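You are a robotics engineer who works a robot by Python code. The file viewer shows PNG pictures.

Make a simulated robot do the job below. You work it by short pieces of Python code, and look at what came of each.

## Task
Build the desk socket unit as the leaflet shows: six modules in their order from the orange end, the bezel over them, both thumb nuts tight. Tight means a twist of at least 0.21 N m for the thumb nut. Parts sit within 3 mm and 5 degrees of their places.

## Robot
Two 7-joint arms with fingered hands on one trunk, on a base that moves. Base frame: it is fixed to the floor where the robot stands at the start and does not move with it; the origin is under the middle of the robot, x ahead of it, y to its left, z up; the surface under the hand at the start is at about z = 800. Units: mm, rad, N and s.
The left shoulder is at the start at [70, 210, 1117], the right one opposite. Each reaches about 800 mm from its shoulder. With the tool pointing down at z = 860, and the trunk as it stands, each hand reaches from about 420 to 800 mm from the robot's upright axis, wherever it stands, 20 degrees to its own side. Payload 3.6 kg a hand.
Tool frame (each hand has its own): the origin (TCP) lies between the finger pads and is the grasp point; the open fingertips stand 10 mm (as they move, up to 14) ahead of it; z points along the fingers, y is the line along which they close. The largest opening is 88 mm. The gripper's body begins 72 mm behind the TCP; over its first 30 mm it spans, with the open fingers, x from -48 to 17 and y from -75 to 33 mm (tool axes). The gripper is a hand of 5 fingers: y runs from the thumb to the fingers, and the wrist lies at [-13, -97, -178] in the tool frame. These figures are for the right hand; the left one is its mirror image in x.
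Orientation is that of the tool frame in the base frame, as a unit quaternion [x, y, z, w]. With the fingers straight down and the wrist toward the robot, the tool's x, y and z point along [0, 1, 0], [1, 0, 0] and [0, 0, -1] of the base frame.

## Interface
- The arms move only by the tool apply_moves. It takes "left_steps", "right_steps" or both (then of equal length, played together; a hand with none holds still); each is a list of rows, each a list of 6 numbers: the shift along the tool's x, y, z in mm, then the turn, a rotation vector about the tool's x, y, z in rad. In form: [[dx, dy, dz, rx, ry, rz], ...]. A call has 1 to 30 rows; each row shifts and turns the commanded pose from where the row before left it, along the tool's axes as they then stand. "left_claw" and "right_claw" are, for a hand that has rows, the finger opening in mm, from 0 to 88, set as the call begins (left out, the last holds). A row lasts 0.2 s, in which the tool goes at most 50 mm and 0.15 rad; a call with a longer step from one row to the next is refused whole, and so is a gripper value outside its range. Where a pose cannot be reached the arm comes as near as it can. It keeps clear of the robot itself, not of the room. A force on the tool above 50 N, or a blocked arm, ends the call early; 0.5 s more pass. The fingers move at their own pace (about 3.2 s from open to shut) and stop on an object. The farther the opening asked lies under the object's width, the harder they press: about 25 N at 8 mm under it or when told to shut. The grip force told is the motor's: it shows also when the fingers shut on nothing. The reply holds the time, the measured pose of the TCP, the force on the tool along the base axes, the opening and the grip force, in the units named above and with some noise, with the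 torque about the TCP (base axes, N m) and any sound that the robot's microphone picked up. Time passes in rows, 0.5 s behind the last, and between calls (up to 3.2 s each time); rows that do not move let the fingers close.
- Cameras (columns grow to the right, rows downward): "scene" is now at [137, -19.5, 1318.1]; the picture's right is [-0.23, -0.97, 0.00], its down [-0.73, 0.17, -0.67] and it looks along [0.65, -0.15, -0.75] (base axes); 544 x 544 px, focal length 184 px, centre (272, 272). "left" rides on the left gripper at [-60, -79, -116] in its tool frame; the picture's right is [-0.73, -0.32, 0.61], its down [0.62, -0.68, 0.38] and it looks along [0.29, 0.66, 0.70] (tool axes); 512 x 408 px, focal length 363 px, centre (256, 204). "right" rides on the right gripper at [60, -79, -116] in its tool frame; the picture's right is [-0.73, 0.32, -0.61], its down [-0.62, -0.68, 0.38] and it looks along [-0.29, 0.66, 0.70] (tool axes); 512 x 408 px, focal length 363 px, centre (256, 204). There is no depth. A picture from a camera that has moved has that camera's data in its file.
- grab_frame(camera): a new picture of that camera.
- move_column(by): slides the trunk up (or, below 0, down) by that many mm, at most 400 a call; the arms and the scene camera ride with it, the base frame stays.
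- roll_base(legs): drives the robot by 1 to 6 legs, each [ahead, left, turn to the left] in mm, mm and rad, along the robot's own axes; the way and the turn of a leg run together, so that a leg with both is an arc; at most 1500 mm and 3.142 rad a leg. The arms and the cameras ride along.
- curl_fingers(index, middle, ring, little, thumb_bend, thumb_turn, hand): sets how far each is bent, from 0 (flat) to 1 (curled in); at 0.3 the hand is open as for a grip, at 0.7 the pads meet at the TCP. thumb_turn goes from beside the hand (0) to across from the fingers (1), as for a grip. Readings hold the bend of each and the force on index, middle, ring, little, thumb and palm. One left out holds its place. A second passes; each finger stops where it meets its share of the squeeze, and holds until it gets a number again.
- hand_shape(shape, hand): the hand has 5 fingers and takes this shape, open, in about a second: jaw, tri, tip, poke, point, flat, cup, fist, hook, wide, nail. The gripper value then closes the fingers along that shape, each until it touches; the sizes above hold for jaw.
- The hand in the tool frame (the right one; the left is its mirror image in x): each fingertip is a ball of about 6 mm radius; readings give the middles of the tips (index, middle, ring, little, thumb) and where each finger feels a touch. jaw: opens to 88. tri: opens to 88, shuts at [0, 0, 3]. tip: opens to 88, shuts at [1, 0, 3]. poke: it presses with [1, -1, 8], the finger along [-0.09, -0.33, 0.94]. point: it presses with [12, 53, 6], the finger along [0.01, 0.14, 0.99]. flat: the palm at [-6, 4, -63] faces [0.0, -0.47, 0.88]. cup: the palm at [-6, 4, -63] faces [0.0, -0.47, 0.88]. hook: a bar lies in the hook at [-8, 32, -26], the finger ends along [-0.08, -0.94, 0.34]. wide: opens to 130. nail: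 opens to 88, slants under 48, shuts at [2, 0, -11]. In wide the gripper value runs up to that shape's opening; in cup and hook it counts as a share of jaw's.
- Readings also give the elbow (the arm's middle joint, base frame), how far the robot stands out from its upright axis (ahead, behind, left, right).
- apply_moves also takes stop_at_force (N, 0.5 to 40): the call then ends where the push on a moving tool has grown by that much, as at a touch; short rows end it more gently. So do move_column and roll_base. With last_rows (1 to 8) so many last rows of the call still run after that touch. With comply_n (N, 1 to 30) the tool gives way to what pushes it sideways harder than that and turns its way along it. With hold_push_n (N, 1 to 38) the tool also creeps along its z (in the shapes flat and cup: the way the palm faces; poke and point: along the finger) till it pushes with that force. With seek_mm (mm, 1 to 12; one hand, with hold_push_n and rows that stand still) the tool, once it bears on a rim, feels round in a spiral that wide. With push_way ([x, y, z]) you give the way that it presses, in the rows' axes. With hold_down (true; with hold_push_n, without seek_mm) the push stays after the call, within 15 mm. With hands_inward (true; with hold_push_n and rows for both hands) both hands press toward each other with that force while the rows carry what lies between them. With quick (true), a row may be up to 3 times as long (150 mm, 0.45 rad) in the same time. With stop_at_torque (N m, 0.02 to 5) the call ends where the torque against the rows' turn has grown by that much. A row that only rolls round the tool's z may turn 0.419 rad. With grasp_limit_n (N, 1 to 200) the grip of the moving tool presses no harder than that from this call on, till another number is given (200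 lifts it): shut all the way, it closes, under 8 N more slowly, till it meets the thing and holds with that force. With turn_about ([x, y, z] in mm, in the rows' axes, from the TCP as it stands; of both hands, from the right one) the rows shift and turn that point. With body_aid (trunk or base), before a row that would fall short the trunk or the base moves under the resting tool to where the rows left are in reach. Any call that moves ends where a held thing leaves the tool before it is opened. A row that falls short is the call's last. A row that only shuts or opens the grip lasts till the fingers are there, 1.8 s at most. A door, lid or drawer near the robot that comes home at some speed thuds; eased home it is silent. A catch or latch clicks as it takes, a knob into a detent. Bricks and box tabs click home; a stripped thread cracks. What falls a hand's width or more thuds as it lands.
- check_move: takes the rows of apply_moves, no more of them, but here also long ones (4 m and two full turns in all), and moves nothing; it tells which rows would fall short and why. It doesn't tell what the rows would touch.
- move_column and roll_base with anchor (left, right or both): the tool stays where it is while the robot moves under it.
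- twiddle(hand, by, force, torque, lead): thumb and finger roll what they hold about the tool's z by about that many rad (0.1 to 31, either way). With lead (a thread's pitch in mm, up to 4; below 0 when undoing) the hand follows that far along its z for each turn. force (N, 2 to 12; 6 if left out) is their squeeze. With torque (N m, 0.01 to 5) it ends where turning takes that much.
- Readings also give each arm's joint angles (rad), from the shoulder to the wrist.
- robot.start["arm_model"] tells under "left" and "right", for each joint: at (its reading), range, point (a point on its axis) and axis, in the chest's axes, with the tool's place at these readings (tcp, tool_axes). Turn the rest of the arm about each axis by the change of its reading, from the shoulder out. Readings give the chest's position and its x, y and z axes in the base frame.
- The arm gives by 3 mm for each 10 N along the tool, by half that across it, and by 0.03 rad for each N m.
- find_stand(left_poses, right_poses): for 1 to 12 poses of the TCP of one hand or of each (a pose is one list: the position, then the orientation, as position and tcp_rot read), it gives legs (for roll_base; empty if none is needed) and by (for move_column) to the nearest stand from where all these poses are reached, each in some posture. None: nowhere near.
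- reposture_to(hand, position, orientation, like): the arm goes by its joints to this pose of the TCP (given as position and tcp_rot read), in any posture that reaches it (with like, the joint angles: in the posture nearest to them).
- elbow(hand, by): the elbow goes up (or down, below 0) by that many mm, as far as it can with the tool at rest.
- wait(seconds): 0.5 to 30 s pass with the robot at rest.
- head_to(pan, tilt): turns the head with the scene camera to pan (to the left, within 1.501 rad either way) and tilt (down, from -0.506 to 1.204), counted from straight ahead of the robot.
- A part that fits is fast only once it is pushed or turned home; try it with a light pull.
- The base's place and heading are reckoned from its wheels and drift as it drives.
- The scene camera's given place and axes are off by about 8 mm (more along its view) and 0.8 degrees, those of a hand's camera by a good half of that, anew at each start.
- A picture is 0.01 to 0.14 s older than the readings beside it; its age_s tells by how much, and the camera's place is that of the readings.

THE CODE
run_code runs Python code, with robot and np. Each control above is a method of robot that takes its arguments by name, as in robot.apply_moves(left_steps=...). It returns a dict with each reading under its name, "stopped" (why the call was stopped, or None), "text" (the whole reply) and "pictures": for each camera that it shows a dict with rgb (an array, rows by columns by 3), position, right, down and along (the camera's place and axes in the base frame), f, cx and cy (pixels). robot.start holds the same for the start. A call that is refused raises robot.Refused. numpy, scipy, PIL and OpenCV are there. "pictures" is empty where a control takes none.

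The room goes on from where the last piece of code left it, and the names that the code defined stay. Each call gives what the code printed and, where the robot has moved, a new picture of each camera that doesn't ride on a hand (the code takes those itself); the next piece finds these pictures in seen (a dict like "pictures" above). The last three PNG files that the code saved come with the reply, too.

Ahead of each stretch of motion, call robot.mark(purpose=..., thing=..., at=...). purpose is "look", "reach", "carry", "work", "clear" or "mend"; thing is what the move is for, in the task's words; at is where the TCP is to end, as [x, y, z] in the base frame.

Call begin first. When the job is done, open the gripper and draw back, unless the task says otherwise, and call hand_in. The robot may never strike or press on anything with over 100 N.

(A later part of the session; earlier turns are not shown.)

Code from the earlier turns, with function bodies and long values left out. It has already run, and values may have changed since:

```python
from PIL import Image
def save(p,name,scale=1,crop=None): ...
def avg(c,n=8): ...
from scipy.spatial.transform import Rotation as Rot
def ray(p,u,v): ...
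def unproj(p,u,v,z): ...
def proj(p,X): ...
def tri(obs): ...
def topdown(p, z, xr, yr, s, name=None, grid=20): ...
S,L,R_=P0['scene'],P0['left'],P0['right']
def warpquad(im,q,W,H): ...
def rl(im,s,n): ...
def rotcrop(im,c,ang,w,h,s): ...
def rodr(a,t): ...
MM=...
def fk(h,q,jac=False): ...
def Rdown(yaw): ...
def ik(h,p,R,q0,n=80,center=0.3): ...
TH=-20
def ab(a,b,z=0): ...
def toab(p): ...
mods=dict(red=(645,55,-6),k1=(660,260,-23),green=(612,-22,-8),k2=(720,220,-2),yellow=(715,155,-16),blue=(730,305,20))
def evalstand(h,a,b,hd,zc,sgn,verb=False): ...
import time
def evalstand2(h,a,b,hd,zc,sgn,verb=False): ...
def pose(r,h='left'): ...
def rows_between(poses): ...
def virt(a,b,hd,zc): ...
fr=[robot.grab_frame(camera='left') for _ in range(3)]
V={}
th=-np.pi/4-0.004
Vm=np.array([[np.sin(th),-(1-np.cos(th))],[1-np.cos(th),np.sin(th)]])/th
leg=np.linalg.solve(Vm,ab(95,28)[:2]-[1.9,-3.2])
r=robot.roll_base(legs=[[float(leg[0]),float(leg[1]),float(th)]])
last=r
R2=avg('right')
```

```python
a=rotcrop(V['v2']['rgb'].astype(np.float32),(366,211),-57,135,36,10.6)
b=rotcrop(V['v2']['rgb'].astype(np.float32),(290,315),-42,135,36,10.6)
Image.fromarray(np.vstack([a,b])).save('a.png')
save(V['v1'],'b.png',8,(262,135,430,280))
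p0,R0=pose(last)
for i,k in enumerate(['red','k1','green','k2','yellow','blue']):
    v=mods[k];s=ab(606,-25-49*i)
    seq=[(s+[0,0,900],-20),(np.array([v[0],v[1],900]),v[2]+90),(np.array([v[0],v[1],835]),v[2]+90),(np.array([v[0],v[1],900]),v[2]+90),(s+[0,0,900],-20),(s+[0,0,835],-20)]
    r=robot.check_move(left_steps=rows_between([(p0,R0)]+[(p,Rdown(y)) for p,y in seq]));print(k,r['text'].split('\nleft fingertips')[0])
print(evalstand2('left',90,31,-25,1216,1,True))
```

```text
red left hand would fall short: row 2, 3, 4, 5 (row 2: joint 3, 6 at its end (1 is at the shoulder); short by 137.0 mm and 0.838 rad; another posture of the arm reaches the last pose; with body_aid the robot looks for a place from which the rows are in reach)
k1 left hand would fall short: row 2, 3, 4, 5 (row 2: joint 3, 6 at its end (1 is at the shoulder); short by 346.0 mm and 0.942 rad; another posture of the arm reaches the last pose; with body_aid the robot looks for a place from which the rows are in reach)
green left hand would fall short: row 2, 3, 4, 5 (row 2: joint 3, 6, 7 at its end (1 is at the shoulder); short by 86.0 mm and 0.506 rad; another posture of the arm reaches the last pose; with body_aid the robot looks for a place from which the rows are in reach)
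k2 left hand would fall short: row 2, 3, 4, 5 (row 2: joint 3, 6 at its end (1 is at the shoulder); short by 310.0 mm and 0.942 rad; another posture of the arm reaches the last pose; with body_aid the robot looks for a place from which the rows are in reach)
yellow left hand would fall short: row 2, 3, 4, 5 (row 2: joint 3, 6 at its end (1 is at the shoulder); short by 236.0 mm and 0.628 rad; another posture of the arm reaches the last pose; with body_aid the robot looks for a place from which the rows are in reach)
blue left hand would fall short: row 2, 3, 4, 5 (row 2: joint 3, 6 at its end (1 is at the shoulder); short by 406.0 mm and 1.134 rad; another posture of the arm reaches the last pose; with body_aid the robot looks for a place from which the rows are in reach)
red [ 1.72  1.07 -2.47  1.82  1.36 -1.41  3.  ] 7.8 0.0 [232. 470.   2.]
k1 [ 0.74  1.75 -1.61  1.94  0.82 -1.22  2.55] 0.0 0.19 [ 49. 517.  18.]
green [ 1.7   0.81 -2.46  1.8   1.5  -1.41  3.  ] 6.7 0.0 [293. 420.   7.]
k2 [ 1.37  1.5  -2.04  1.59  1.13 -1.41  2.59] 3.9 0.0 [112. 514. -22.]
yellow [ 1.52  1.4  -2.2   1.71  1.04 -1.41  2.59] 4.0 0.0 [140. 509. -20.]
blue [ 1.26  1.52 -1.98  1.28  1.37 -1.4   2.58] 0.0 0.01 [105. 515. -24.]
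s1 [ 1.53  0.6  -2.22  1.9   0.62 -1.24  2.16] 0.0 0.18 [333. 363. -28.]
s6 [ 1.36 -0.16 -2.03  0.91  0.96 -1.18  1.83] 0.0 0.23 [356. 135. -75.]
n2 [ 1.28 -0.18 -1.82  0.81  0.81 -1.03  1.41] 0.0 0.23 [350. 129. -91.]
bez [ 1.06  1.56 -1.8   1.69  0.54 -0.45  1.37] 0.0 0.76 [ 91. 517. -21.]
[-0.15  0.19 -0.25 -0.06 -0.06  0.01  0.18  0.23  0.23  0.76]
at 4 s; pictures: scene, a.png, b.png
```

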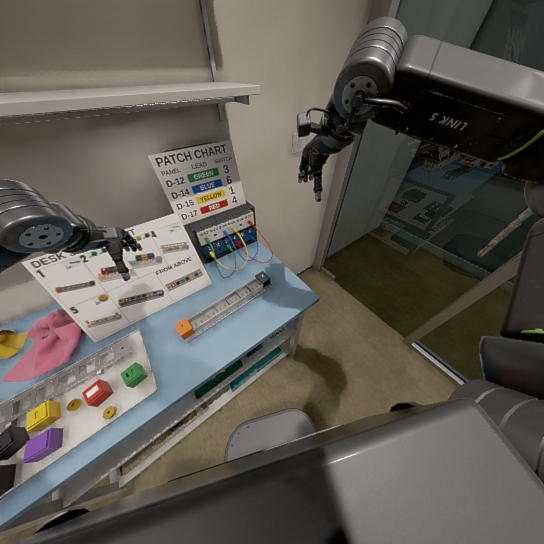

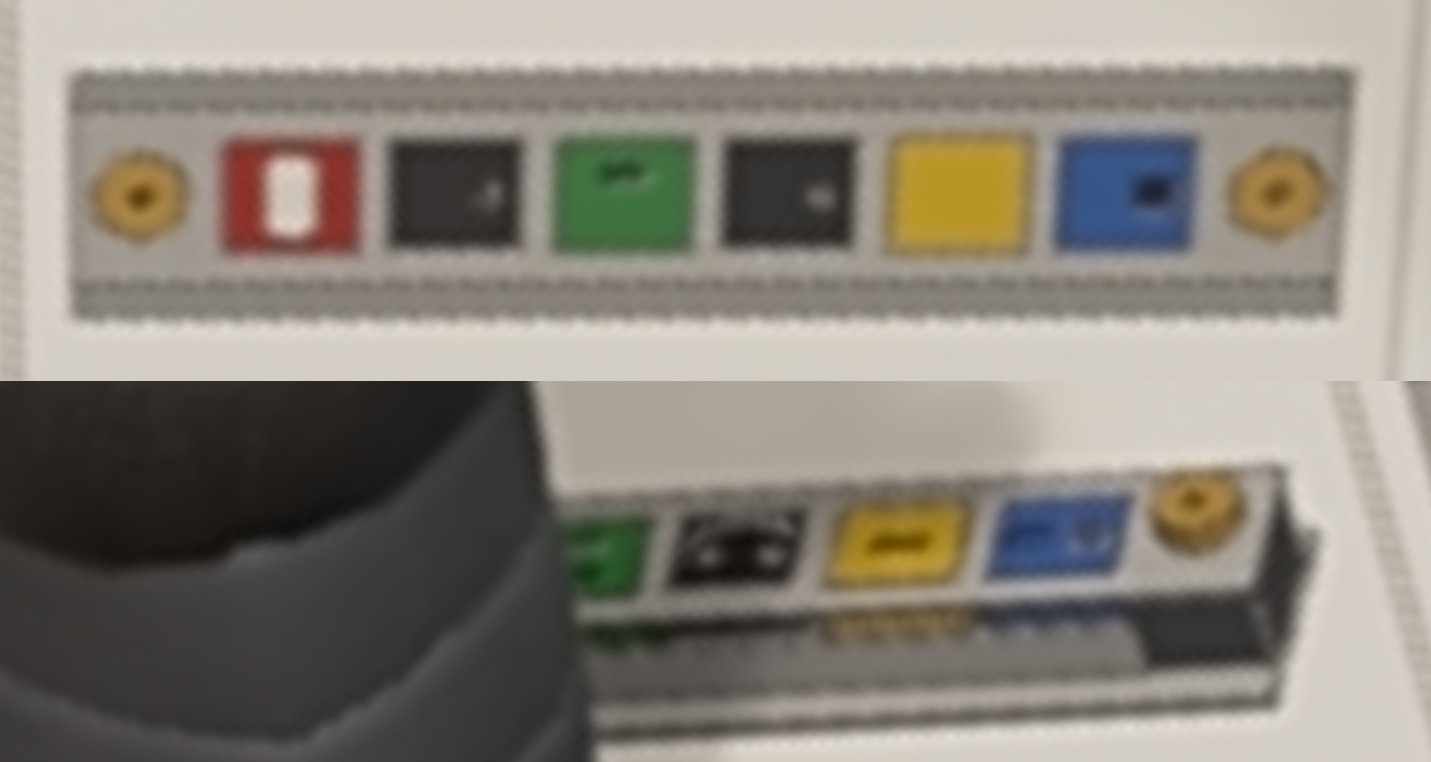

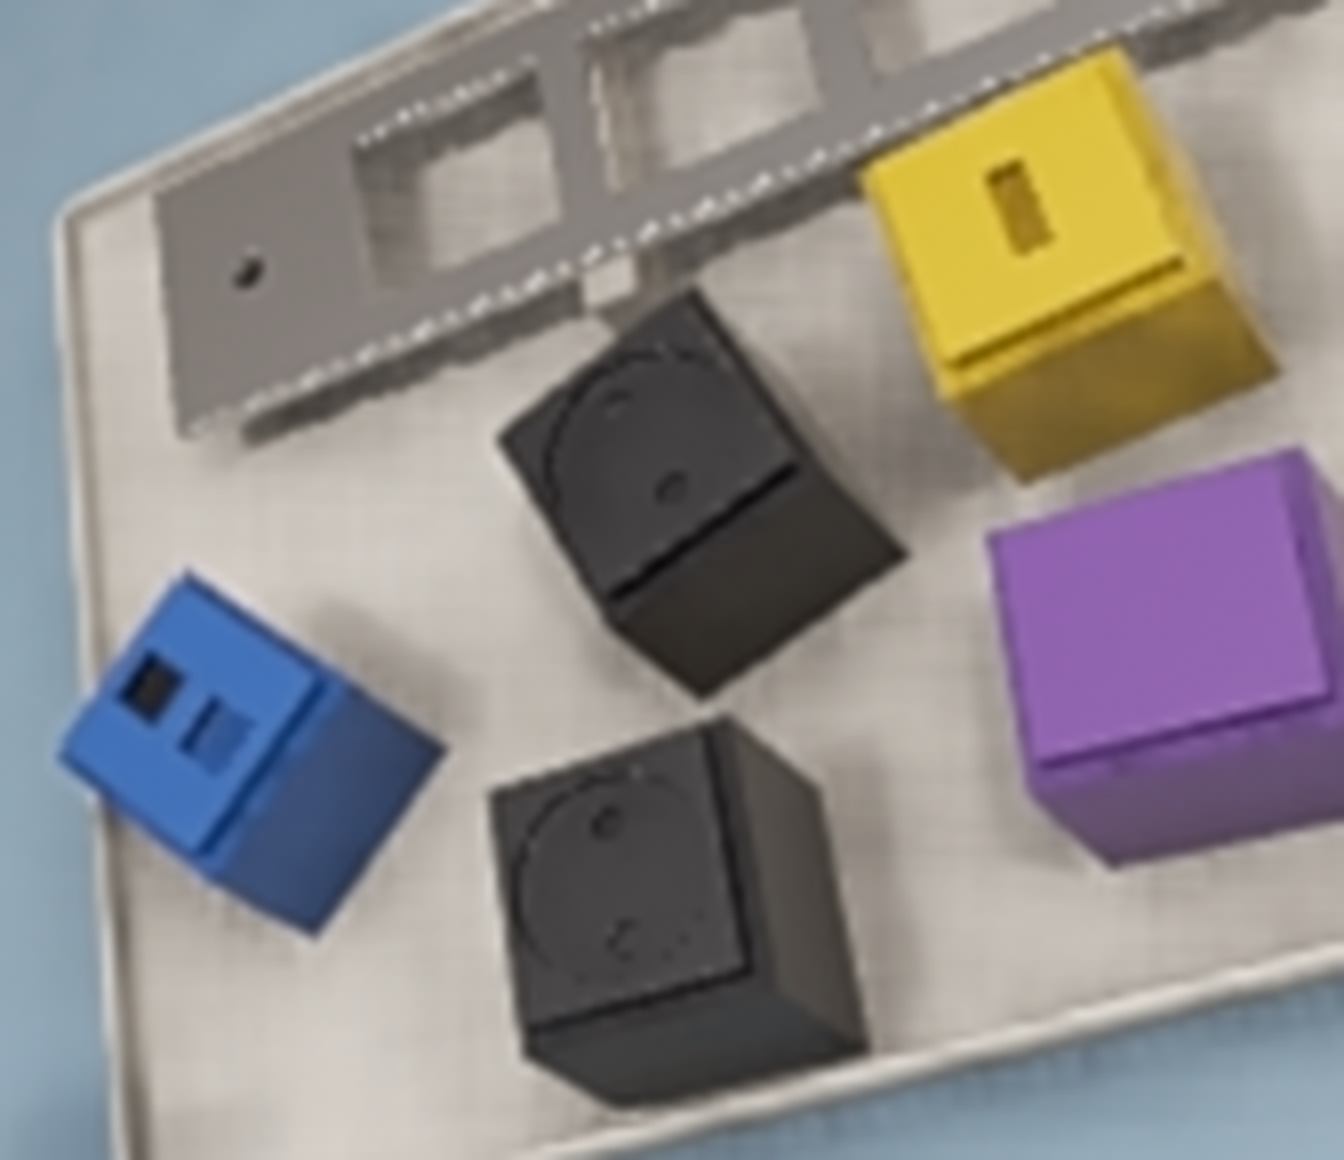

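```python
def RL(yaw,ly=0,lx=0):
    return Rdown(yaw)@rodr([0,1,0],np.radians(ly))@rodr([1,0,0],np.radians(lx))
def ev3(a,b,hd,zc,ly,lx,flip,verb=False):
    h='left';o=ab(a,b,zc);Rb=rodr([0,0,1],np.radians(TH+hd))
    poses=[(k,np.array([v[0],v[1],890]),v[2]+90) for k,v in mods.items()]+[('bl',np.array([730,305,835]),110),('s1',ab(606,-25,890),-20),('s6',ab(606,-270,835),-20)]
    q0=MM[h]['at'].copy()
    if flip:q0[4]-=np.pi;q0[5]*=-1;q0[6]-=np.pi
    qm=ik(h,Rb.T@(ab(590,100,900)-o),Rb.T@RL(20,ly,lx),q0,n=40)[0]
    out=[]
    for k,p,y in poses:
        q,e,er,mg,el=ik(h,Rb.T@(p-o),Rb.T@RL(y,ly,lx),qm,n=40,center=0.5)
        out.append(mg if e<2 and er<.02 else -e/100-er)
        if verb:print(k,q.round(2),round(e,1),round(mg,2),el.round())
    return np.round(out,2)
for ly in [-10,-15,-20,-25,15]:
  for lx in [0,8]:
    for zc in [1216,1270]:
        print(ly,lx,zc,ev3(90,31,-25,zc,ly,lx,0),ev3(90,31,-25,zc,ly,lx,1))
```

```text
-10 0 1216 [-0.73  0.23 -0.66 -0.28 -0.44 -0.11  0.05  0.22  0.31] [-0.68  0.29 -0.21 -0.26 -0.44 -0.06  0.05  0.24  0.34]
-10 0 1270 [-0.63  0.24 -0.72  0.02  0.    0.05  0.16  0.24  0.33] [-0.07  0.29  0.    0.02  0.01  0.05  0.21  0.18  0.3 ]
-10 8 1216 [-0.6   0.38 -0.66  0.1   0.02  0.16  0.2   0.32  0.38] [-0.33  0.42  0.    0.12  0.03  0.18  0.21  0.33  0.38]
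-10 8 1270 [-0.4   0.39 -0.67  0.17  0.14  0.2   0.19  0.35  0.33] [0.   0.43 0.04 0.18 0.14 0.21 0.35 0.36 0.32]
-15 0 1216 [-1.11  0.22 -1.   -0.18 -0.33 -0.04  0.07  0.26  0.34] [-0.75  0.31 -0.29 -0.13 -0.33  0.02  0.07  0.21  0.39]
-15 0 1270 [-0.96  0.2  -1.07  0.04  0.01  0.07  0.03  0.29  0.39] [-0.1   0.23  0.    0.04  0.02  0.07  0.22  0.09  0.35]
-15 8 1216 [-0.82  0.39 -0.99  0.12  0.07  0.14  0.1   0.37  0.43] [-0.39  0.39  0.    0.15  0.08  0.21  0.24  0.38  0.44]
-15 8 1270 [-0.64  0.32 -1.02  0.15  0.18  0.1   0.04  0.41  0.4 ] [-0.06  0.29  0.02  0.21  0.18  0.23  0.37  0.28  0.38]
-20 0 1216 [-1.48  0.21 -1.47 -0.15 -0.25 -0.06 -0.07  0.31  0.37] [-0.84  0.2  -0.39 -0.05 -0.24  0.05  0.08  0.13  0.42]
-20 0 1270 [-1.41  0.15 -1.97 -0.03  0.02 -0.07 -0.13  0.36  0.44] [-0.23  0.1  -0.05  0.05  0.03  0.08  0.23  0.    0.34]
-20 8 1216 [-1.04  0.36 -1.44  0.12  0.1   0.04 -0.03  0.43  0.48] [-0.45  0.28 -0.16  0.18  0.12  0.22  0.25  0.34  0.49]
-20 8 1270 [-0.92  0.27 -1.74  0.03  0.09 -0.03 -0.14  0.48  0.46] [-0.11  0.14  0.    0.23  0.2   0.25  0.38  0.21  0.43]
-25 0 1216 [-1.9   0.2  -2.59 -0.18 -0.19 -0.2  -0.23  0.38  0.4 ] [-0.95  0.07 -0.52  0.   -0.17  0.06  0.08  0.05  0.33]
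-25 0 1270 [-2.15  0.14 -3.61 -0.19 -0.08 -0.24 -0.26  0.43  0.47] [-0.37 -0.06 -0.21  0.05  0.03  0.08  0.22 -0.21  0.26]
-25 8 1216 [-1.28  0.34 -2.25  0.06  0.11 -0.03 -0.18  0.46  0.52] [-0.51  0.14 -0.32  0.2   0.15  0.23  0.26  0.28  0.47]
-25 8 1270 [-1.34  0.22 -2.74 -0.11 -0.05 -0.19 -0.33  0.55  0.51] [-0.18  0.    0.    0.24  0.22  0.26  0.37  0.16  0.4 ]
15 0 1216 [-0.67  0.16 -0.29 -0.84 -0.66 -0.79 -0.12  0.12 -0.49] [-0.67  0.17 -0.29 -0.83 -0.66 -0.79 -0.12  0.13 -0.51]
15 0 1270 [-0.05  0.01  0.   -0.15 -0.1  -0.13  0.07  0.12 -1.15] [-0.05  0.01  0.   -0.15 -0.1  -0.12  0.07  0.12 -1.26]
15 8 1216 [-0.38  0.25  0.   -0.69 -0.5  -0.63  0.01  0.17 -0.78] [-0.38  0.25  0.   -0.68 -0.5  -0.63  0.01  0.18 -0.74]
15 8 1270 [ 0.    0.13  0.05  0.    0.    0.    0.13  0.18 -0.67] [ 0.    0.13  0.04  0.    0.    0.    0.13  0.18 -0.93]
at 4 s; pictures: none, as the robot has not moved
```

```python
bx,by_,bh=last['robot x, y, heading'];oc=np.array([bx,by_,1216.]);Rc=rodr([0,0,1],bh)
def vchk(a,b,hd,zc,seq):
    o=ab(a,b,zc);Rb=rodr([0,0,1],np.radians(TH+hd))
    ps=[pose(last)]+[(oc+Rc@Rb.T@(p-o),Rc@Rb.T@R) for p,R in seq]
    return robot.check_move(left_steps=rows_between(ps))
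names=['red','k1','green','k2','yellow','blue']
def seqm(k,sg,ly=0,lx=0):
    i=names.index(k);v=mods[k];s=ab(606,-25-49*i)
    return [(p,RL(y,ly,lx)) for p,y in [(s+[0,0,900],-20),(np.array([v[0],v[1],890]),v[2]+90*sg),(np.array([v[0],v[1],835]),v[2]+90*sg),(np.array([v[0],v[1],890]),v[2]+90*sg),(s+[0,0,900],-20),(s+[0,0,835],-20)]]
t0=time.time()
r=vchk(90,-100,-10,1280,seqm('green',1));print(r,time.time()-t0)
def q4(p,R):return [float(x) for x in np.r_[p,Rot.from_matrix(R).as_quat()]]
print(robot.find_stand(left_poses=[q4(*x) for x in seqm('green',1)[1:3]+seqm('blue',1)[1:]]))
print(robot.find_stand(left_poses=[q4(*x) for x in seqm('green',1)[1:]]))
print(robot.find_stand(right_poses=[q4(*x) for x in seqm('green',1)[1:3]+seqm('blue',1)[1:]]))
for c in [(90,-100,-10,1280),(120,-80,0,1290),(90,-50,-15,1270),(120,-50,-10,1320),(90,31,0,1280),(90,31,15,1280),(90,31,-25,1330)]:
    for l in [(0,0),(-8,6)]:
        print(c,l,[vchk(*c,seqm(k,1,*l))['text'].split(' (')[0].split('\n')[0].replace('left hand would fall short: ','') for k in names])
```

```text
{'stopped': None, 'text': 'every row is in reach\nleft fingertips at the last pose, as now bent (base frame): [[540.0, -351.0, 769.0], [549.0, -340.0, 768.0], [557.0, -329.0, 771.0], [562.0, -317.0, 787.0], [462.0, -290.0, 770.0]]', 'every row is in reach': '', 'left fingertips at the last pose, as now bent (base frame)': [[540.0, -351.0, 769.0], [549.0, -340.0, 768.0], [557.0, -329.0, 771.0], [562.0, -317.0, 787.0], [462.0, -290.0, 770.0]], 'pictures': {}} 0.3749258518218994
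{'stopped': None, 'text': 'legs: [[75.0, 0.0, 0.0]]\nby: -100.0', 'legs': [[75.0, 0.0, 0.0]], 'by': -100.0, 'pictures': {}}
{'stopped': None, 'text': 'legs: []\nby: 0.0', 'legs': [], 'by': 0.0, 'pictures': {}}
{'stopped': None, 'text': 'legs: [[0.0, 225.0, 0.0], [0.0, 0.0, 1.047]]\nby: -100.0', 'legs': [[0.0, 225.0, 0.0], [0.0, 0.0, 1.047]], 'by': -100.0, 'pictures': {}}
(90, -100, -10, 1280) (0, 0) ['every row is in reach', 'every row is in reach', 'every row is in reach', 'every row is in reach', 'every row is in reach', 'row 3, 4']
(90, -100, -10, 1280) (-8, 6) ['every row is in reach', 'every row is in reach', 'every row is in reach', 'every row is in reach', 'every row is in reach', 'every row is in reach']
(120, -80, 0, 1290) (0, 0) ['every row is in reach', 'every row is in reach', 'every row is in reach', 'every row is in reach', 'every row is in reach', 'row 3, 6']
(120, -80, 0, 1290) (-8, 6) ['every row is in reach', 'every row is in reach', 'row 2, 3, 4', 'every row is in reach', 'every row is in reach', 'every row is in reach']
(90, -50, -15, 1270) (0, 0) ['every row is in reach', 'every row is in reach', 'row 2, 4', 'every row is in reach', 'every row is in reach', 'every row is in reach']
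(90, -50, -15, 1270) (-8, 6) ['every row is in reach', 'every row is in reach', 'row 2, 3, 4, 5', 'every row is in reach', 'every row is in reach', 'every row is in reach']
(120, -50, -10, 1320) (0, 0) ['every row is in reach', 'every row is in reach', 'row 2, 3, 4, 5', 'every row is in reach', 'every row is in reach', 'every row is in reach']
(120, -50, -10, 1320) (-8, 6) ['every row is in reach', 'every row is in reach', 'row 2, 3, 4, 5', 'every row is in reach', 'every row is in reach', 'every row is in reach']
(90, 31, 0, 1280) (0, 0) ['every row is in reach', 'every row is in reach', 'every row is in reach', 'row 6', 'row 1, 2, 5, 6', 'row 1, 2, 5, 6']
(90, 31, 0, 1280) (-8, 6) ['row 2, 3, 4', 'every row is in reach', 'row 2, 3, 4, 5', 'row 6', 'row 1, 5, 6', 'row 1, 2, 5, 6']
(90, 31, 15, 1280) (0, 0) ['every row is in reach', 'row 6', 'row 1, 2, 5, 6', 'row 1, 2, 5, 6', 'row 1, 2, 5, 6', 'row 1, 2, 3, 4, 5, 6']
(90, 31, 15, 1280) (-8, 6) ['every row is in reach', 'row 6', 'row 1, 2, 5, 6', 'row 1, 2, 5, 6', 'row 1, 2, 5, 6', 'row 1, 2, 5, 6']
(90, 31, -25, 1330) (0, 0) ['row 2, 3, 4, 5', 'every row is in reach', 'row 2, 3, 4, 5', 'every row is in reach', 'every row is in reach', 'row 6']
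(90, 31, -25, 1330) (-8, 6) ['row 2, 3, 4, 5', 'every row is in reach', 'row 2, 3, 4, 5', 'every row is in reach', 'every row is in reach', 'every row is in reach']
at 4 s; pictures: scene
```

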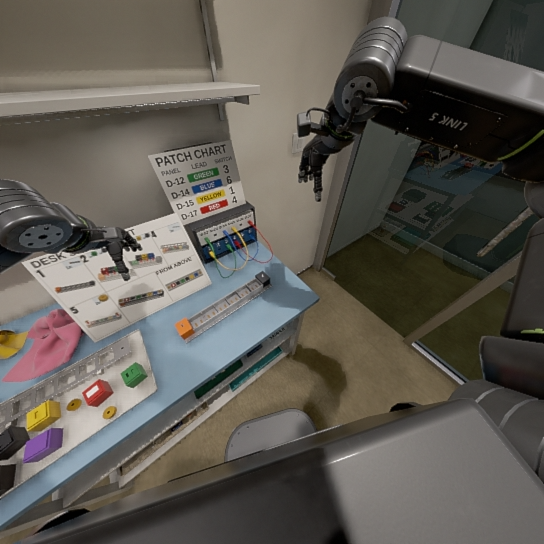

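```python
def short(r):return r['text'].split(' (')[0].split('\n')[0].replace('left hand would fall short: ','').replace('every row is in reach','OK')
for c in [(100,-80,-10,1280),(110,-90,-10,1290),(120,-100,-10,1290),(120,-100,-5,1290),(130,-110,-5,1280),(130,-90,-5,1310),(110,-70,-7,1310),(90,-70,-10,1280),(130,-120,-10,1270),(140,-110,-10,1300)]:
    print(c,[short(vchk(*c,seqm(k,1))) for k in names],ev3(*c,0,0,0))
ev3(110,-90,-10,1290,0,0,0,True)
```

```text
(100, -80, -10, 1280) ['OK', 'OK', 'OK', 'OK', 'OK', 'row 3'] [ 0.02  0.26  0.02  0.15  0.14  0.13 -0.16  0.26  0.25]
(110, -90, -10, 1290) ['OK', 'OK', 'OK', 'OK', 'OK', 'row 3'] [ 0.02  0.31  0.02  0.17  0.16  0.16 -0.29  0.25  0.25]
(120, -100, -10, 1290) ['OK', 'OK', 'OK', 'OK', 'OK', 'row 3'] [ 0.02  0.34  0.    0.18  0.16  0.17 -0.25  0.23  0.24]
(120, -100, -5, 1290) ['OK', 'OK', 'OK', 'OK', 'OK', 'row 3'] [ 0.04  0.29  0.03  0.18  0.17  0.15 -0.17  0.26  0.22]
(130, -110, -5, 1280) ['OK', 'OK', 'OK', 'OK', 'OK', 'row 3'] [ 0.02  0.29  0.01  0.16  0.15  0.15 -1.13  0.24  0.22]
(130, -90, -5, 1310) ['OK', 'OK', 'OK', 'OK', 'OK', 'row 3'] [ 0.05  0.31  0.    0.19  0.18  0.18 -0.72  0.25  0.18]
(110, -70, -7, 1310) ['OK', 'OK', 'OK', 'OK', 'OK', 'row 3'] [ 0.05  0.28  0.01  0.18  0.17  0.16 -0.2   0.27  0.12]
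(90, -70, -10, 1280) ['OK', 'OK', 'OK', 'OK', 'OK', 'row 3'] [ 0.03  0.23  0.03  0.14  0.14  0.12 -0.23  0.27  0.21]
(130, -120, -10, 1270) ['OK', 'OK', 'OK', 'OK', 'OK', 'row 3'] [-0.03  0.35  0.    0.16  0.14  0.16 -0.14  0.21  0.22]
(140, -110, -10, 1300) ['OK', 'OK', 'row 2, 4', 'OK', 'OK', 'row 3'] [ 0.01  0.39 -0.04  0.2   0.18  0.21 -0.16  0.2   0.21]
red [ 1.59  0.98 -2.37  1.64  1.24 -1.39  2.81] 0.0 0.02 [256. 453. -17.]
k1 [ 1.1   1.53 -1.84  1.59  0.81 -1.11  2.2 ] 0.0 0.31 [101. 515. -25.]
green [ 1.62  0.76 -2.41  1.7   1.35 -1.4   2.98] 0.0 0.02 [303. 408. -10.]
k2 [ 1.38  1.19 -2.12  1.19  1.19 -1.24  2.31] 0.0 0.17 [199. 486. -40.]
yellow [ 1.42  1.17 -2.14  1.4   1.04 -1.25  2.34] 0.0 0.16 [204. 484. -36.]
blue [ 1.2   1.03 -2.09  0.56  1.58 -1.25  2.12] 0.0 0.16 [229. 460. -78.]
bl [ 1.08  0.99 -2.15  0.56  1.7  -1.12  2.17] 26.6 0.29 [ 226.  453. -103.]
s1 [ 1.35  0.69 -2.07  1.93  0.43 -1.17  1.9 ] 0.0 0.25 [311. 385. -68.]
s6 [ 1.13 -0.12 -1.96  1.07  0.6  -1.16  1.83] 0.0 0.25 [ 336.  146. -136.]
at 4 s; pictures: scene
```

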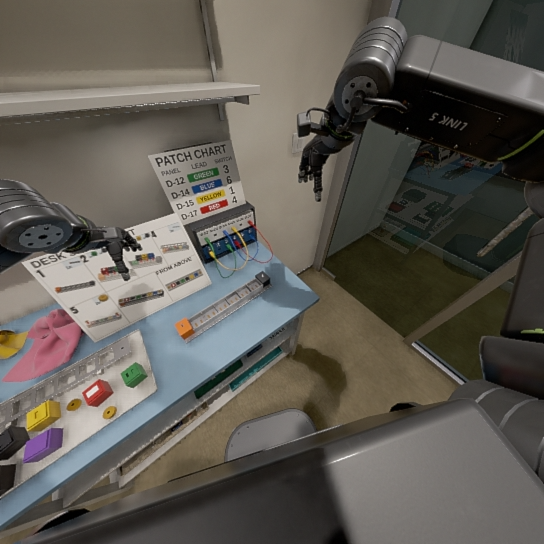

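```python
robot.mark(purpose='reach',thing='red module',at=[645,55,835])
th=np.radians(-29)-bh
Vm=np.array([[np.sin(th),-(1-np.cos(th))],[1-np.cos(th),np.sin(th)]])/th
leg=np.linalg.solve(Vm,(Rc.T@(ab(105,-80)-[bx,by_,0]))[:2]);print(leg,th)
r=robot.roll_base(legs=[[float(leg[0]),float(leg[1]),float(th)]])
V['v3']=avg('left',16);V['v3']['r']=r
r=robot.head_to(pan=0.45,tilt=0.95)
S3=avg('scene');R3=avg('right')
r=robot.move_column(by=72);print(r['text']);last=r
V['v4']=avg('left',16);V['v4']['r']=r
S4=avg('scene');R4=avg('right')
save(V['v3'],'a.png',2);save(V['v4'],'b.png',2);save(R4,'c.png',2)
```

```text
[  47.427 -102.458] 0.2808545169216444
t: 9.1
left_position: [637.8, -160.6, 1180.5]
left_tcp_rot: [0.864, 0.504, 0.0, 0.0]
left_wrist_force: [-0.2, 1.2, -0.3]
left_wrist_torque: [-0.01, -0.02, -0.01]
left_finger_gap: 87.8
left_grip_force: 0.0
left_shape: jaw
left_bend: [0.3, 0.3, 0.3, 0.3, 0.3, 0.97]
left_finger forces: [0.0, 0.0, 0.0, 0.1, 0.0, 0.0]
left_fingertips: [[-5.1, 49.1, 2.0], [9.9, 49.8, 3.2], [23.9, 49.9, 0.0], [35.8, 48.5, -16.3], [-0.2, -49.8, 1.1]]
left_joint angles: [1.574, 1.093, -1.335, 2.065, 1.154, -1.408, 0.972]
left_elbow: [507.9, 180.9, 1297.8]
right_position: [439.5, -546.3, 1298.7]
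right_tcp_rot: [0.863, 0.504, 0.0, -0.001]
right_wrist_force: [-0.4, -0.6, 0.3]
right_wrist_torque: [0.05, 0.05, 0.02]
right_finger_gap: 87.9
right_grip_force: 0.1
right_shape: jaw
right_bend: [0.3, 0.3, 0.3, 0.3, 0.3, 0.97]
right_finger forces: [0.0, 0.1, 0.0, 0.1, 0.0, 0.1]
right_fingertips: [[4.9, 48.9, 1.8], [-8.7, 50.2, 3.0], [-22.9, 50.3, 0.3], [-37.1, 47.8, -16.0], [-0.6, -49.7, 0.9]]
right_joint angles: [2.149, 0.883, -1.696, 1.833, -1.66, 1.41, -2.18]
right_elbow: [82.2, -613.8, 1403.6]
trunk travel left (down, up): [-824.0, 116.0]
robot x, y, heading: [69.8, -113.9, -0.509]
stands out: [598.0, 267.0, 539.0, 497.0]
chest position: [74.3, -113.0, 1288.4]
chest axes: [[0.8716, -0.4903, -0.0024], [0.4903, 0.8716, -0.0001], [0.0022, -0.0011, 1.0]]
head pan, tilt: [0.45, 0.948]
at 9 s; pictures: scene, a.png, b.png, c.png
```

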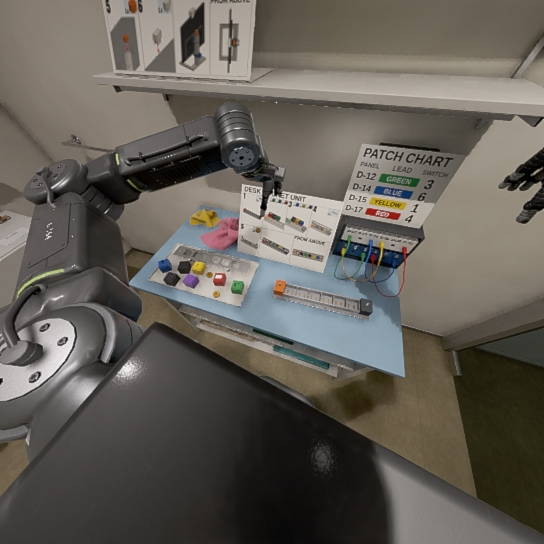

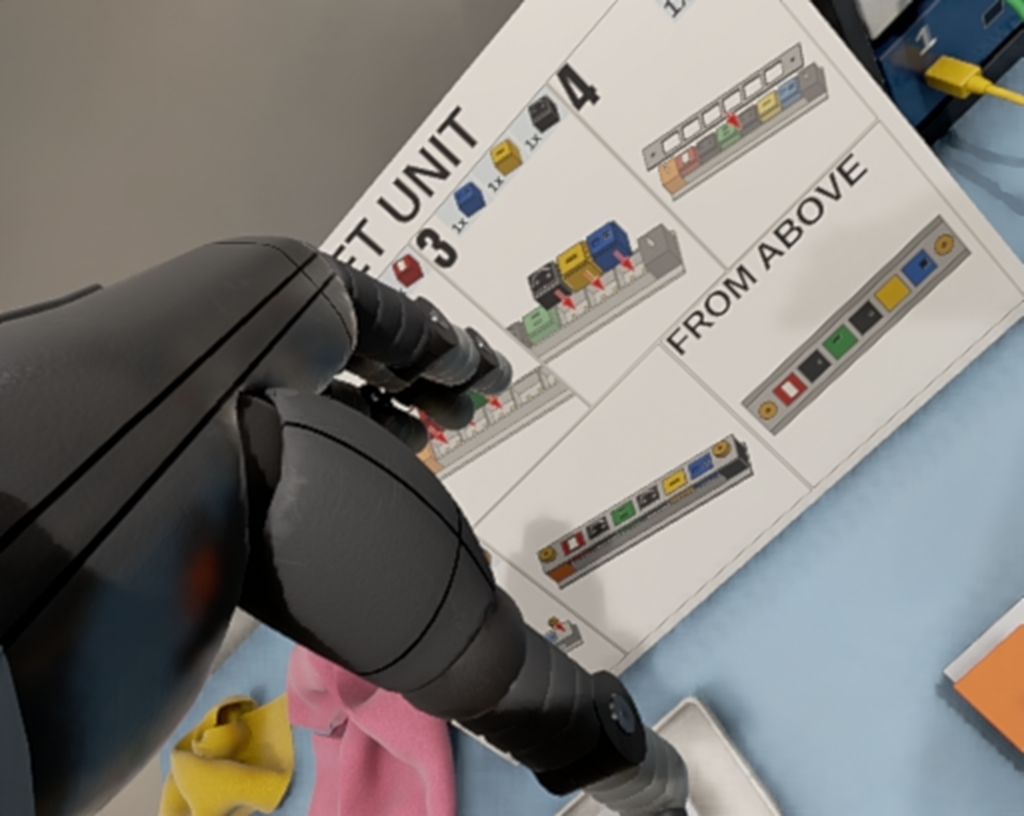

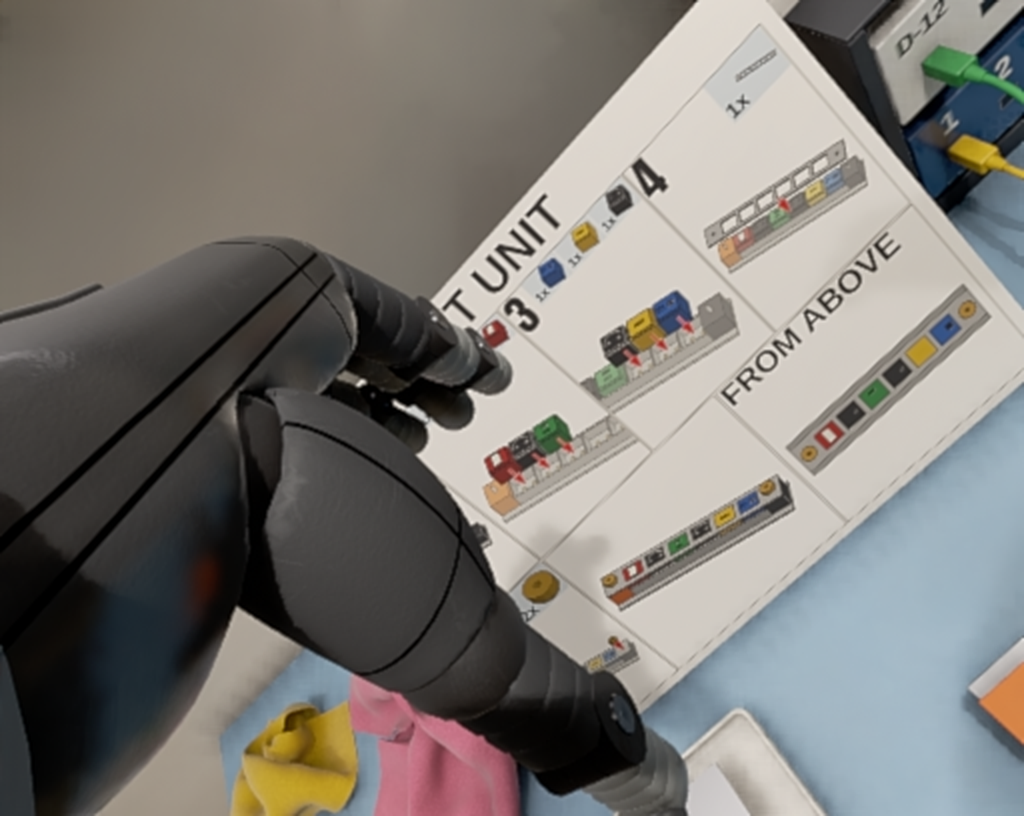

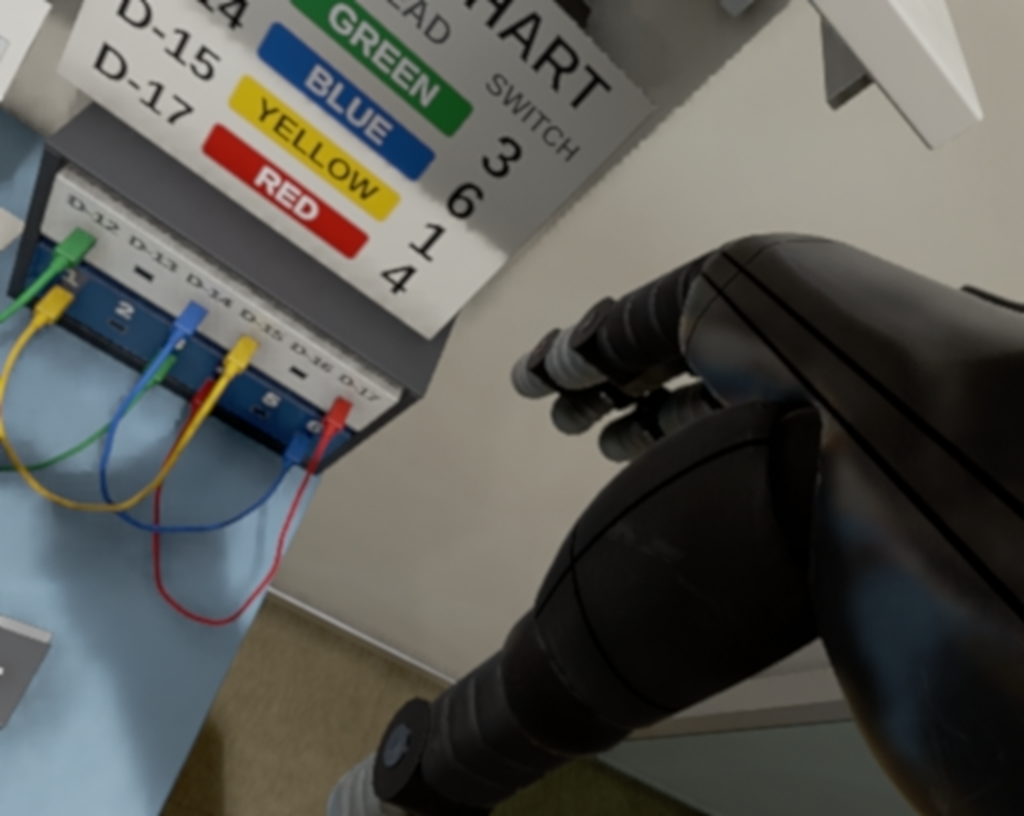

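```python
def camR(p):
    M=np.stack([p['right'],p['down'],p['along']],1);u,s,vt=np.linalg.svd(M);return u@vt
for k,v in V.items():
    p,R=pose(v['r']);x,y,h=v['r']['robot x, y, heading']
    print(k,v['position'],R.T@(v['position']-p),Rot.from_matrix(R.T@camR(v)).as_rotvec(), rodr([0,0,1],-h)@(v['position']-[x,y,0]),np.round(v['along'],4)*1000)
topdown(S4,838,(400,850),(-560,420),1.5,'a.png',50)
topdown(S,838,(400,850),(-560,420),1.5,'b.png',50)
print(tri([(V['v0'],220+807/4,459/4),(V['v1'],894.5/2,323/2)]))
print(tri([(V['v0'],220+540/4,463/4),(V['v1'],262+1018/8,135+207/8)]))
print(tri([(V['v0'],220+135/4,546/4),(V['v1'],262+248/8,135+271/8)]))
print(tri([(V['v0'],220+487/4,681/4),(V['v1'],262+908/8,135+552/8)]))
```

```text
v0 [ 437.7  176.2 1126.4] [ -60.888  -79.186 -117.5  ] [-0.685 -0.796 -2.374] [ 436.514  177.655 1126.4  ] [ 656.5  289.3 -696.7]
v1 [ 437.9  176.1 1225.6] [ -59.151  -79.847 -115.804] [-0.685 -0.793 -2.374] [ 436.714  177.555 1225.6  ] [ 654.3  288.8 -698.9]
v2 [ 528.6 -188.4 1226.7] [ -62.238  -79.094 -116.401] [-0.683 -0.797 -2.38 ] [ 438.692  174.793 1226.7  ] [ 666.2 -261.3 -698.5]
v3 [ 539.8 -175.7 1224.9] [ -61.217  -77.986 -115.727] [-0.687 -0.792 -2.378] [ 440.447  175.019 1224.9  ] [ 712.5  -66.9 -698.5]
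v4 [ 538.7 -173.6 1297.7] [ -60.096  -79.864 -117.2  ] [-0.686 -0.794 -2.378] [ 438.551  176.365 1297.7  ] [ 713.1  -69.5 -697.6]
(array([671.556, 107.8  , 822.105]), [array([ 0.89, -0.5 ]), array([-0.76,  0.37])])
(array([704.036, 154.075, 847.34 ]), [array([ 0.28, -0.22]), array([-0.23,  0.17])])
(array([817.65 , 261.909, 825.588]), [array([ 0.2 , -0.25]), array([-0.17,  0.22])])
(array([692.061, 199.559, 808.516]), [array([ 0.24, -0.23]), array([-0.2,  0.2])])
at 9 s; pictures: a.png, b.png
```

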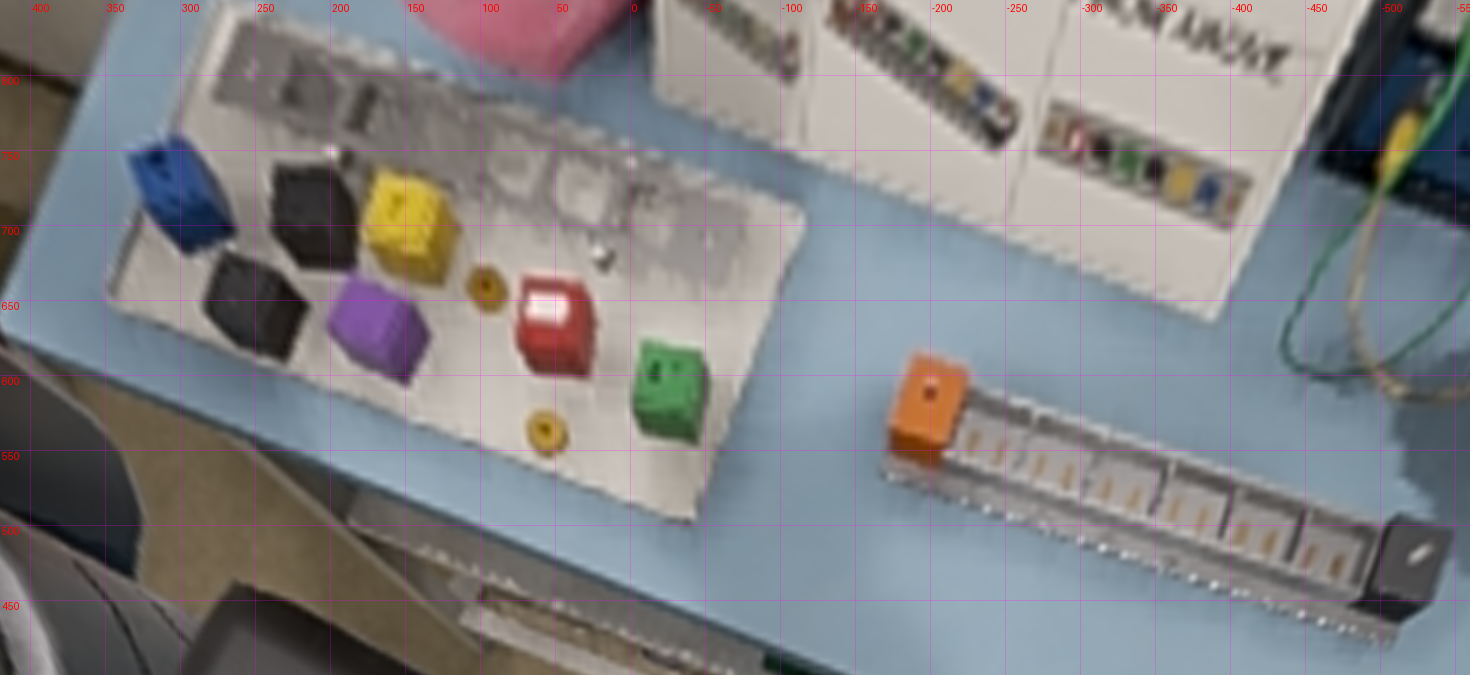

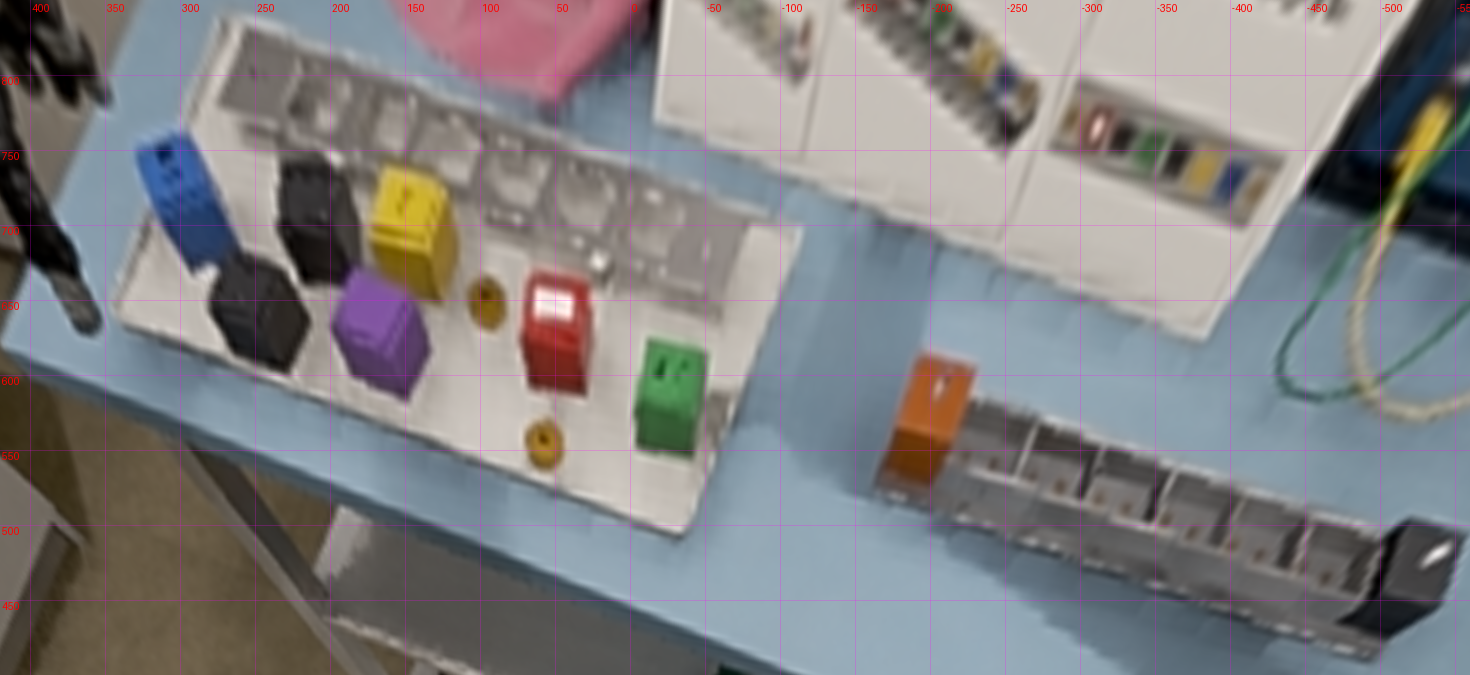

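```python
from scipy.spatial.transform import Slerp
from scipy.interpolate import PchipInterpolator
camT0=np.array([-60.3,-79.2,-116.3]);camR0=Rot.from_matrix(np.array([pose(v['r'])[1].T@camR(v) for v in V.values()])).mean().as_matrix()
def meas(v):
    p,R=pose(v['r']);R2=camR(v)@camR0.T
    Rm=Rot.from_matrix([R,R2]).mean().as_matrix()
    return (p+v['position']-Rm@camT0)/2,Rm
C=[meas(V['v4'])[0],Rdown(np.degrees(np.arctan2(meas(V['v4'])[1][1,1],meas(V['v4'])[1][0,1])))]
def yawof(R):return np.degrees(np.arctan2(R[1,1],R[0,1]))
def plan(wps,vmax=42,wmax=0.13,nmin=1,start=None):
    st=start or C
    ps=np.array([st[0]]+[w[0] for w in wps],float);Rs=[st[1]]+[w[1] for w in wps]
    rv=[np.zeros(3)]
    for R in Rs[1:]: rv.append(Rot.from_matrix(R@Rs[0].T).as_rotvec())
    rv=np.array(rv)
    d=np.maximum(np.maximum(np.linalg.norm(np.diff(ps,axis=0),axis=1)/vmax,np.linalg.norm(np.diff(rv,axis=0),axis=1)/wmax),1e-3)
    s=np.r_[0,np.cumsum(d)];f=PchipInterpolator(s,np.c_[ps,rv])
    ss=np.linspace(0,s[-1],600);X=f(ss)
    dd=np.maximum(np.linalg.norm(np.diff(X[:,:3],axis=0),axis=1)/vmax,np.linalg.norm(np.diff(X[:,3:],axis=0),axis=1)/wmax)+1e-9
    cs=np.r_[0,np.cumsum(dd)];T=cs[-1]
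    n=max(nmin,1)
    while True:
        w=np.array([min(1,0.4+0.35*i,0.3+0.3*(n-1-i)) for i in range(n)])
        if w.sum()>=T:break
        n+=1
    u=np.r_[0,np.cumsum(w)]/w.sum()*T
    X=f(np.interp(u,cs,ss))
    return [(x[:3],Rot.from_rotvec(x[3:]).as_matrix()@Rs[0]) for x in X]
LOG=[]
def show(r):
    p,R=pose(r)
    print('t',r['t'],'stop',r['stopped'],'p',p,'yaw %.2f'%yawof(R),'z',R[:,2],'dev',p-C[0],'F',r['left_wrist_force'],'T',r['left_wrist_torque'],'gap',r['left_finger_gap'],'grip',r['left_grip_force'],'ff',r['left_finger forces'])
    ex={k:v for k,v in r.items() if k not in robot.start}
    if ex:print('   ',ex)
def go(wps,claw=None,vmax=42,wmax=0.13,nmin=1,still=0,check=True,**kw):
    global last,C
    pl=plan(wps,vmax,wmax,nmin);rows=rows_between(pl)+[[0.]*6]*still
    if check:
        c=robot.check_move(left_steps=rows)
        if 'every row is in reach' not in c['text']: raise RuntimeError(c['text'])
    if claw is not None:kw['left_claw']=claw
    r=robot.apply_moves(left_steps=rows,**kw);last=r
    C=[pl[-1][0].copy(),pl[-1][1].copy()];LOG.append((C,r));show(r)
    return r
def snap(k,n=10):
    V[k]=avg('left',n);V[k]['r']=last;V[k]['C']=[C[0].copy(),C[1].copy()]
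    m=meas(V[k]);print(k,'meas-C',m[0]-C[0],Rot.from_matrix(m[1]@C[1].T).as_rotvec()*1000);return V[k]
W1=(np.array([615,-60,1030.]),Rdown(28));W2=(np.array([644,45,905.]),Rdown(84))
pl=plan([W1]);pl2=plan([W2],start=pl[-1]);print(len(pl),len(pl2))
print(short(robot.check_move(left_steps=rows_between(pl+pl2[1:]+[(np.array([645,52,835]),Rdown(84))]))))
robot.mark(purpose='reach',thing='red module',at=[645,52,836])
last=robot.hand_shape(shape='tri',hand='left');print(last['left_fingertips'],last['left_bend'])
go([W1],claw=62);save(snap('v5'),'a.png',2.5)
print(last['left_fingertips'],last['left_bend'],last['left_joint angles'])
```

```text
11 11
OK
[[-6.7, 49.1, 2.1], [7.2, 49.6, 2.7], [21.2, -6.3, -42.2], [31.3, -7.0, -47.4], [-0.2, -49.8, 1.1]] [0.31, 0.3, 0.92, 0.92, 0.3, 0.97]
t 13.3 stop None p [ 613.3  -60.9 1032.6] yaw 27.99 z [-0.001 -0.002 -1.   ] dev [-1.7 -0.9  2.6] F [0.1, 0.1, -0.8] T [-0.02, -0.03, 0.0] gap 64.8 grip 0.1 ff [0.0, 0.0, 0.0, 0.1, 0.1, 0.0]
    {"left joints allow a turn about the tool's z of": [3.491, -0.175]}
v5 meas-C [-2.148  0.42   2.146] [-0.908  0.605  0.504]
[[-6.9, 36.3, 4.0], [6.5, 37.0, 3.7], [20.4, -6.3, -46.8], [30.8, -6.3, -50.8], [0.3, -37.5, 3.3]] [0.42, 0.42, 0.95, 0.96, 0.4, 0.99] [2.101, 0.937, -2.494, 2.208, 1.004, -1.415, 2.337]
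at 13 s; pictures: scene, a.png
```

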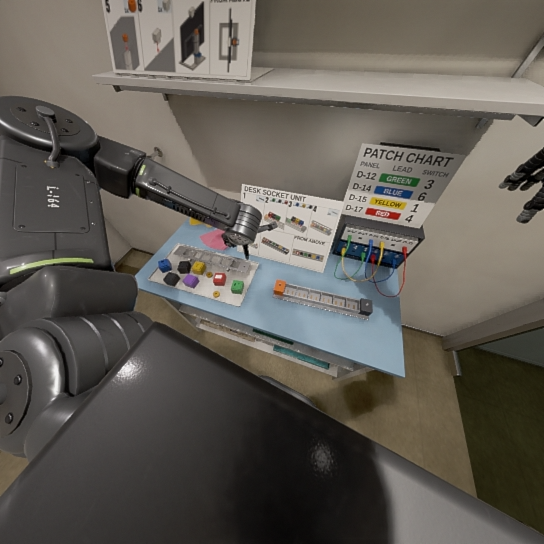

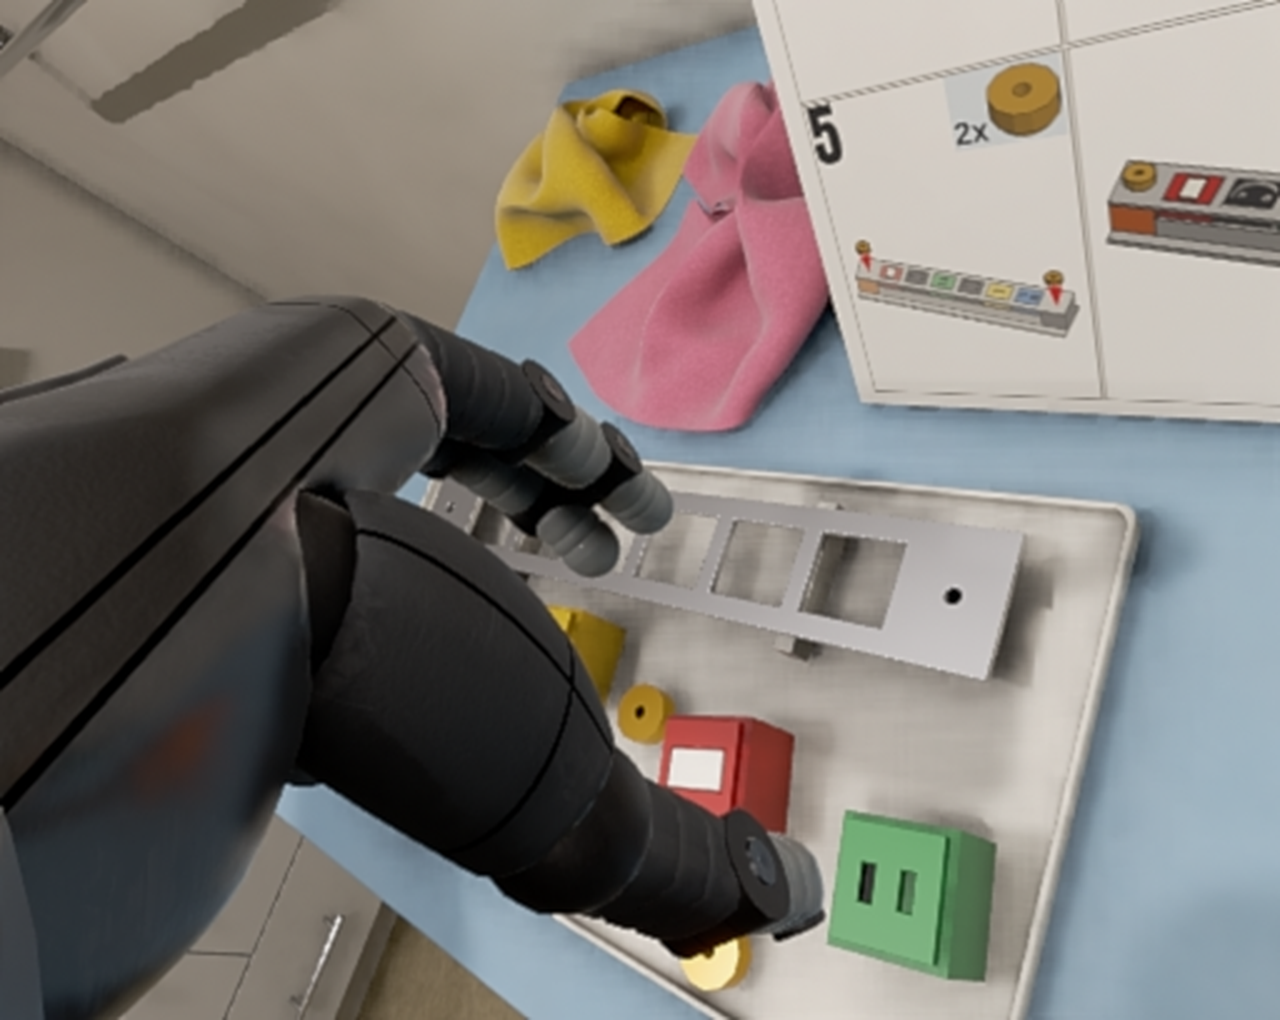

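```python
go([(np.array([642,48,895.]),Rdown(84))],claw=58);save(snap('v6'),'a.png',2.5)
print(last['left_fingertips'],last['left_bend'],last['left_joint angles'])
```

```text
t 15.7 stop None p [639.9  49.7 896. ] yaw 84.15 z [-0.004  0.004 -1.   ] dev [-2.1  1.7  1. ] F [0.5, 0.3, 1.4] T [0.01, 0.01, 0.0] gap 60.6 grip 0.1 ff [0.1, 0.1, 0.0, 0.1, 0.1, 0.0]
    {"left joints allow a turn about the tool's z of": [2.094, -0.349]}
v6 meas-C [-2.483  2.132  0.634] [5.177 4.337 2.019]
[[-7.0, 34.9, 4.1], [7.3, 34.8, 2.6], [20.4, -6.3, -46.8], [31.4, -7.2, -52.7], [0.1, -35.6, 2.2]] [0.43, 0.43, 0.95, 0.96, 0.43, 0.99] [1.689, 0.89, -2.492, 1.674, 1.319, -1.353, 2.859]
at 16 s; pictures: scene, a.png
```

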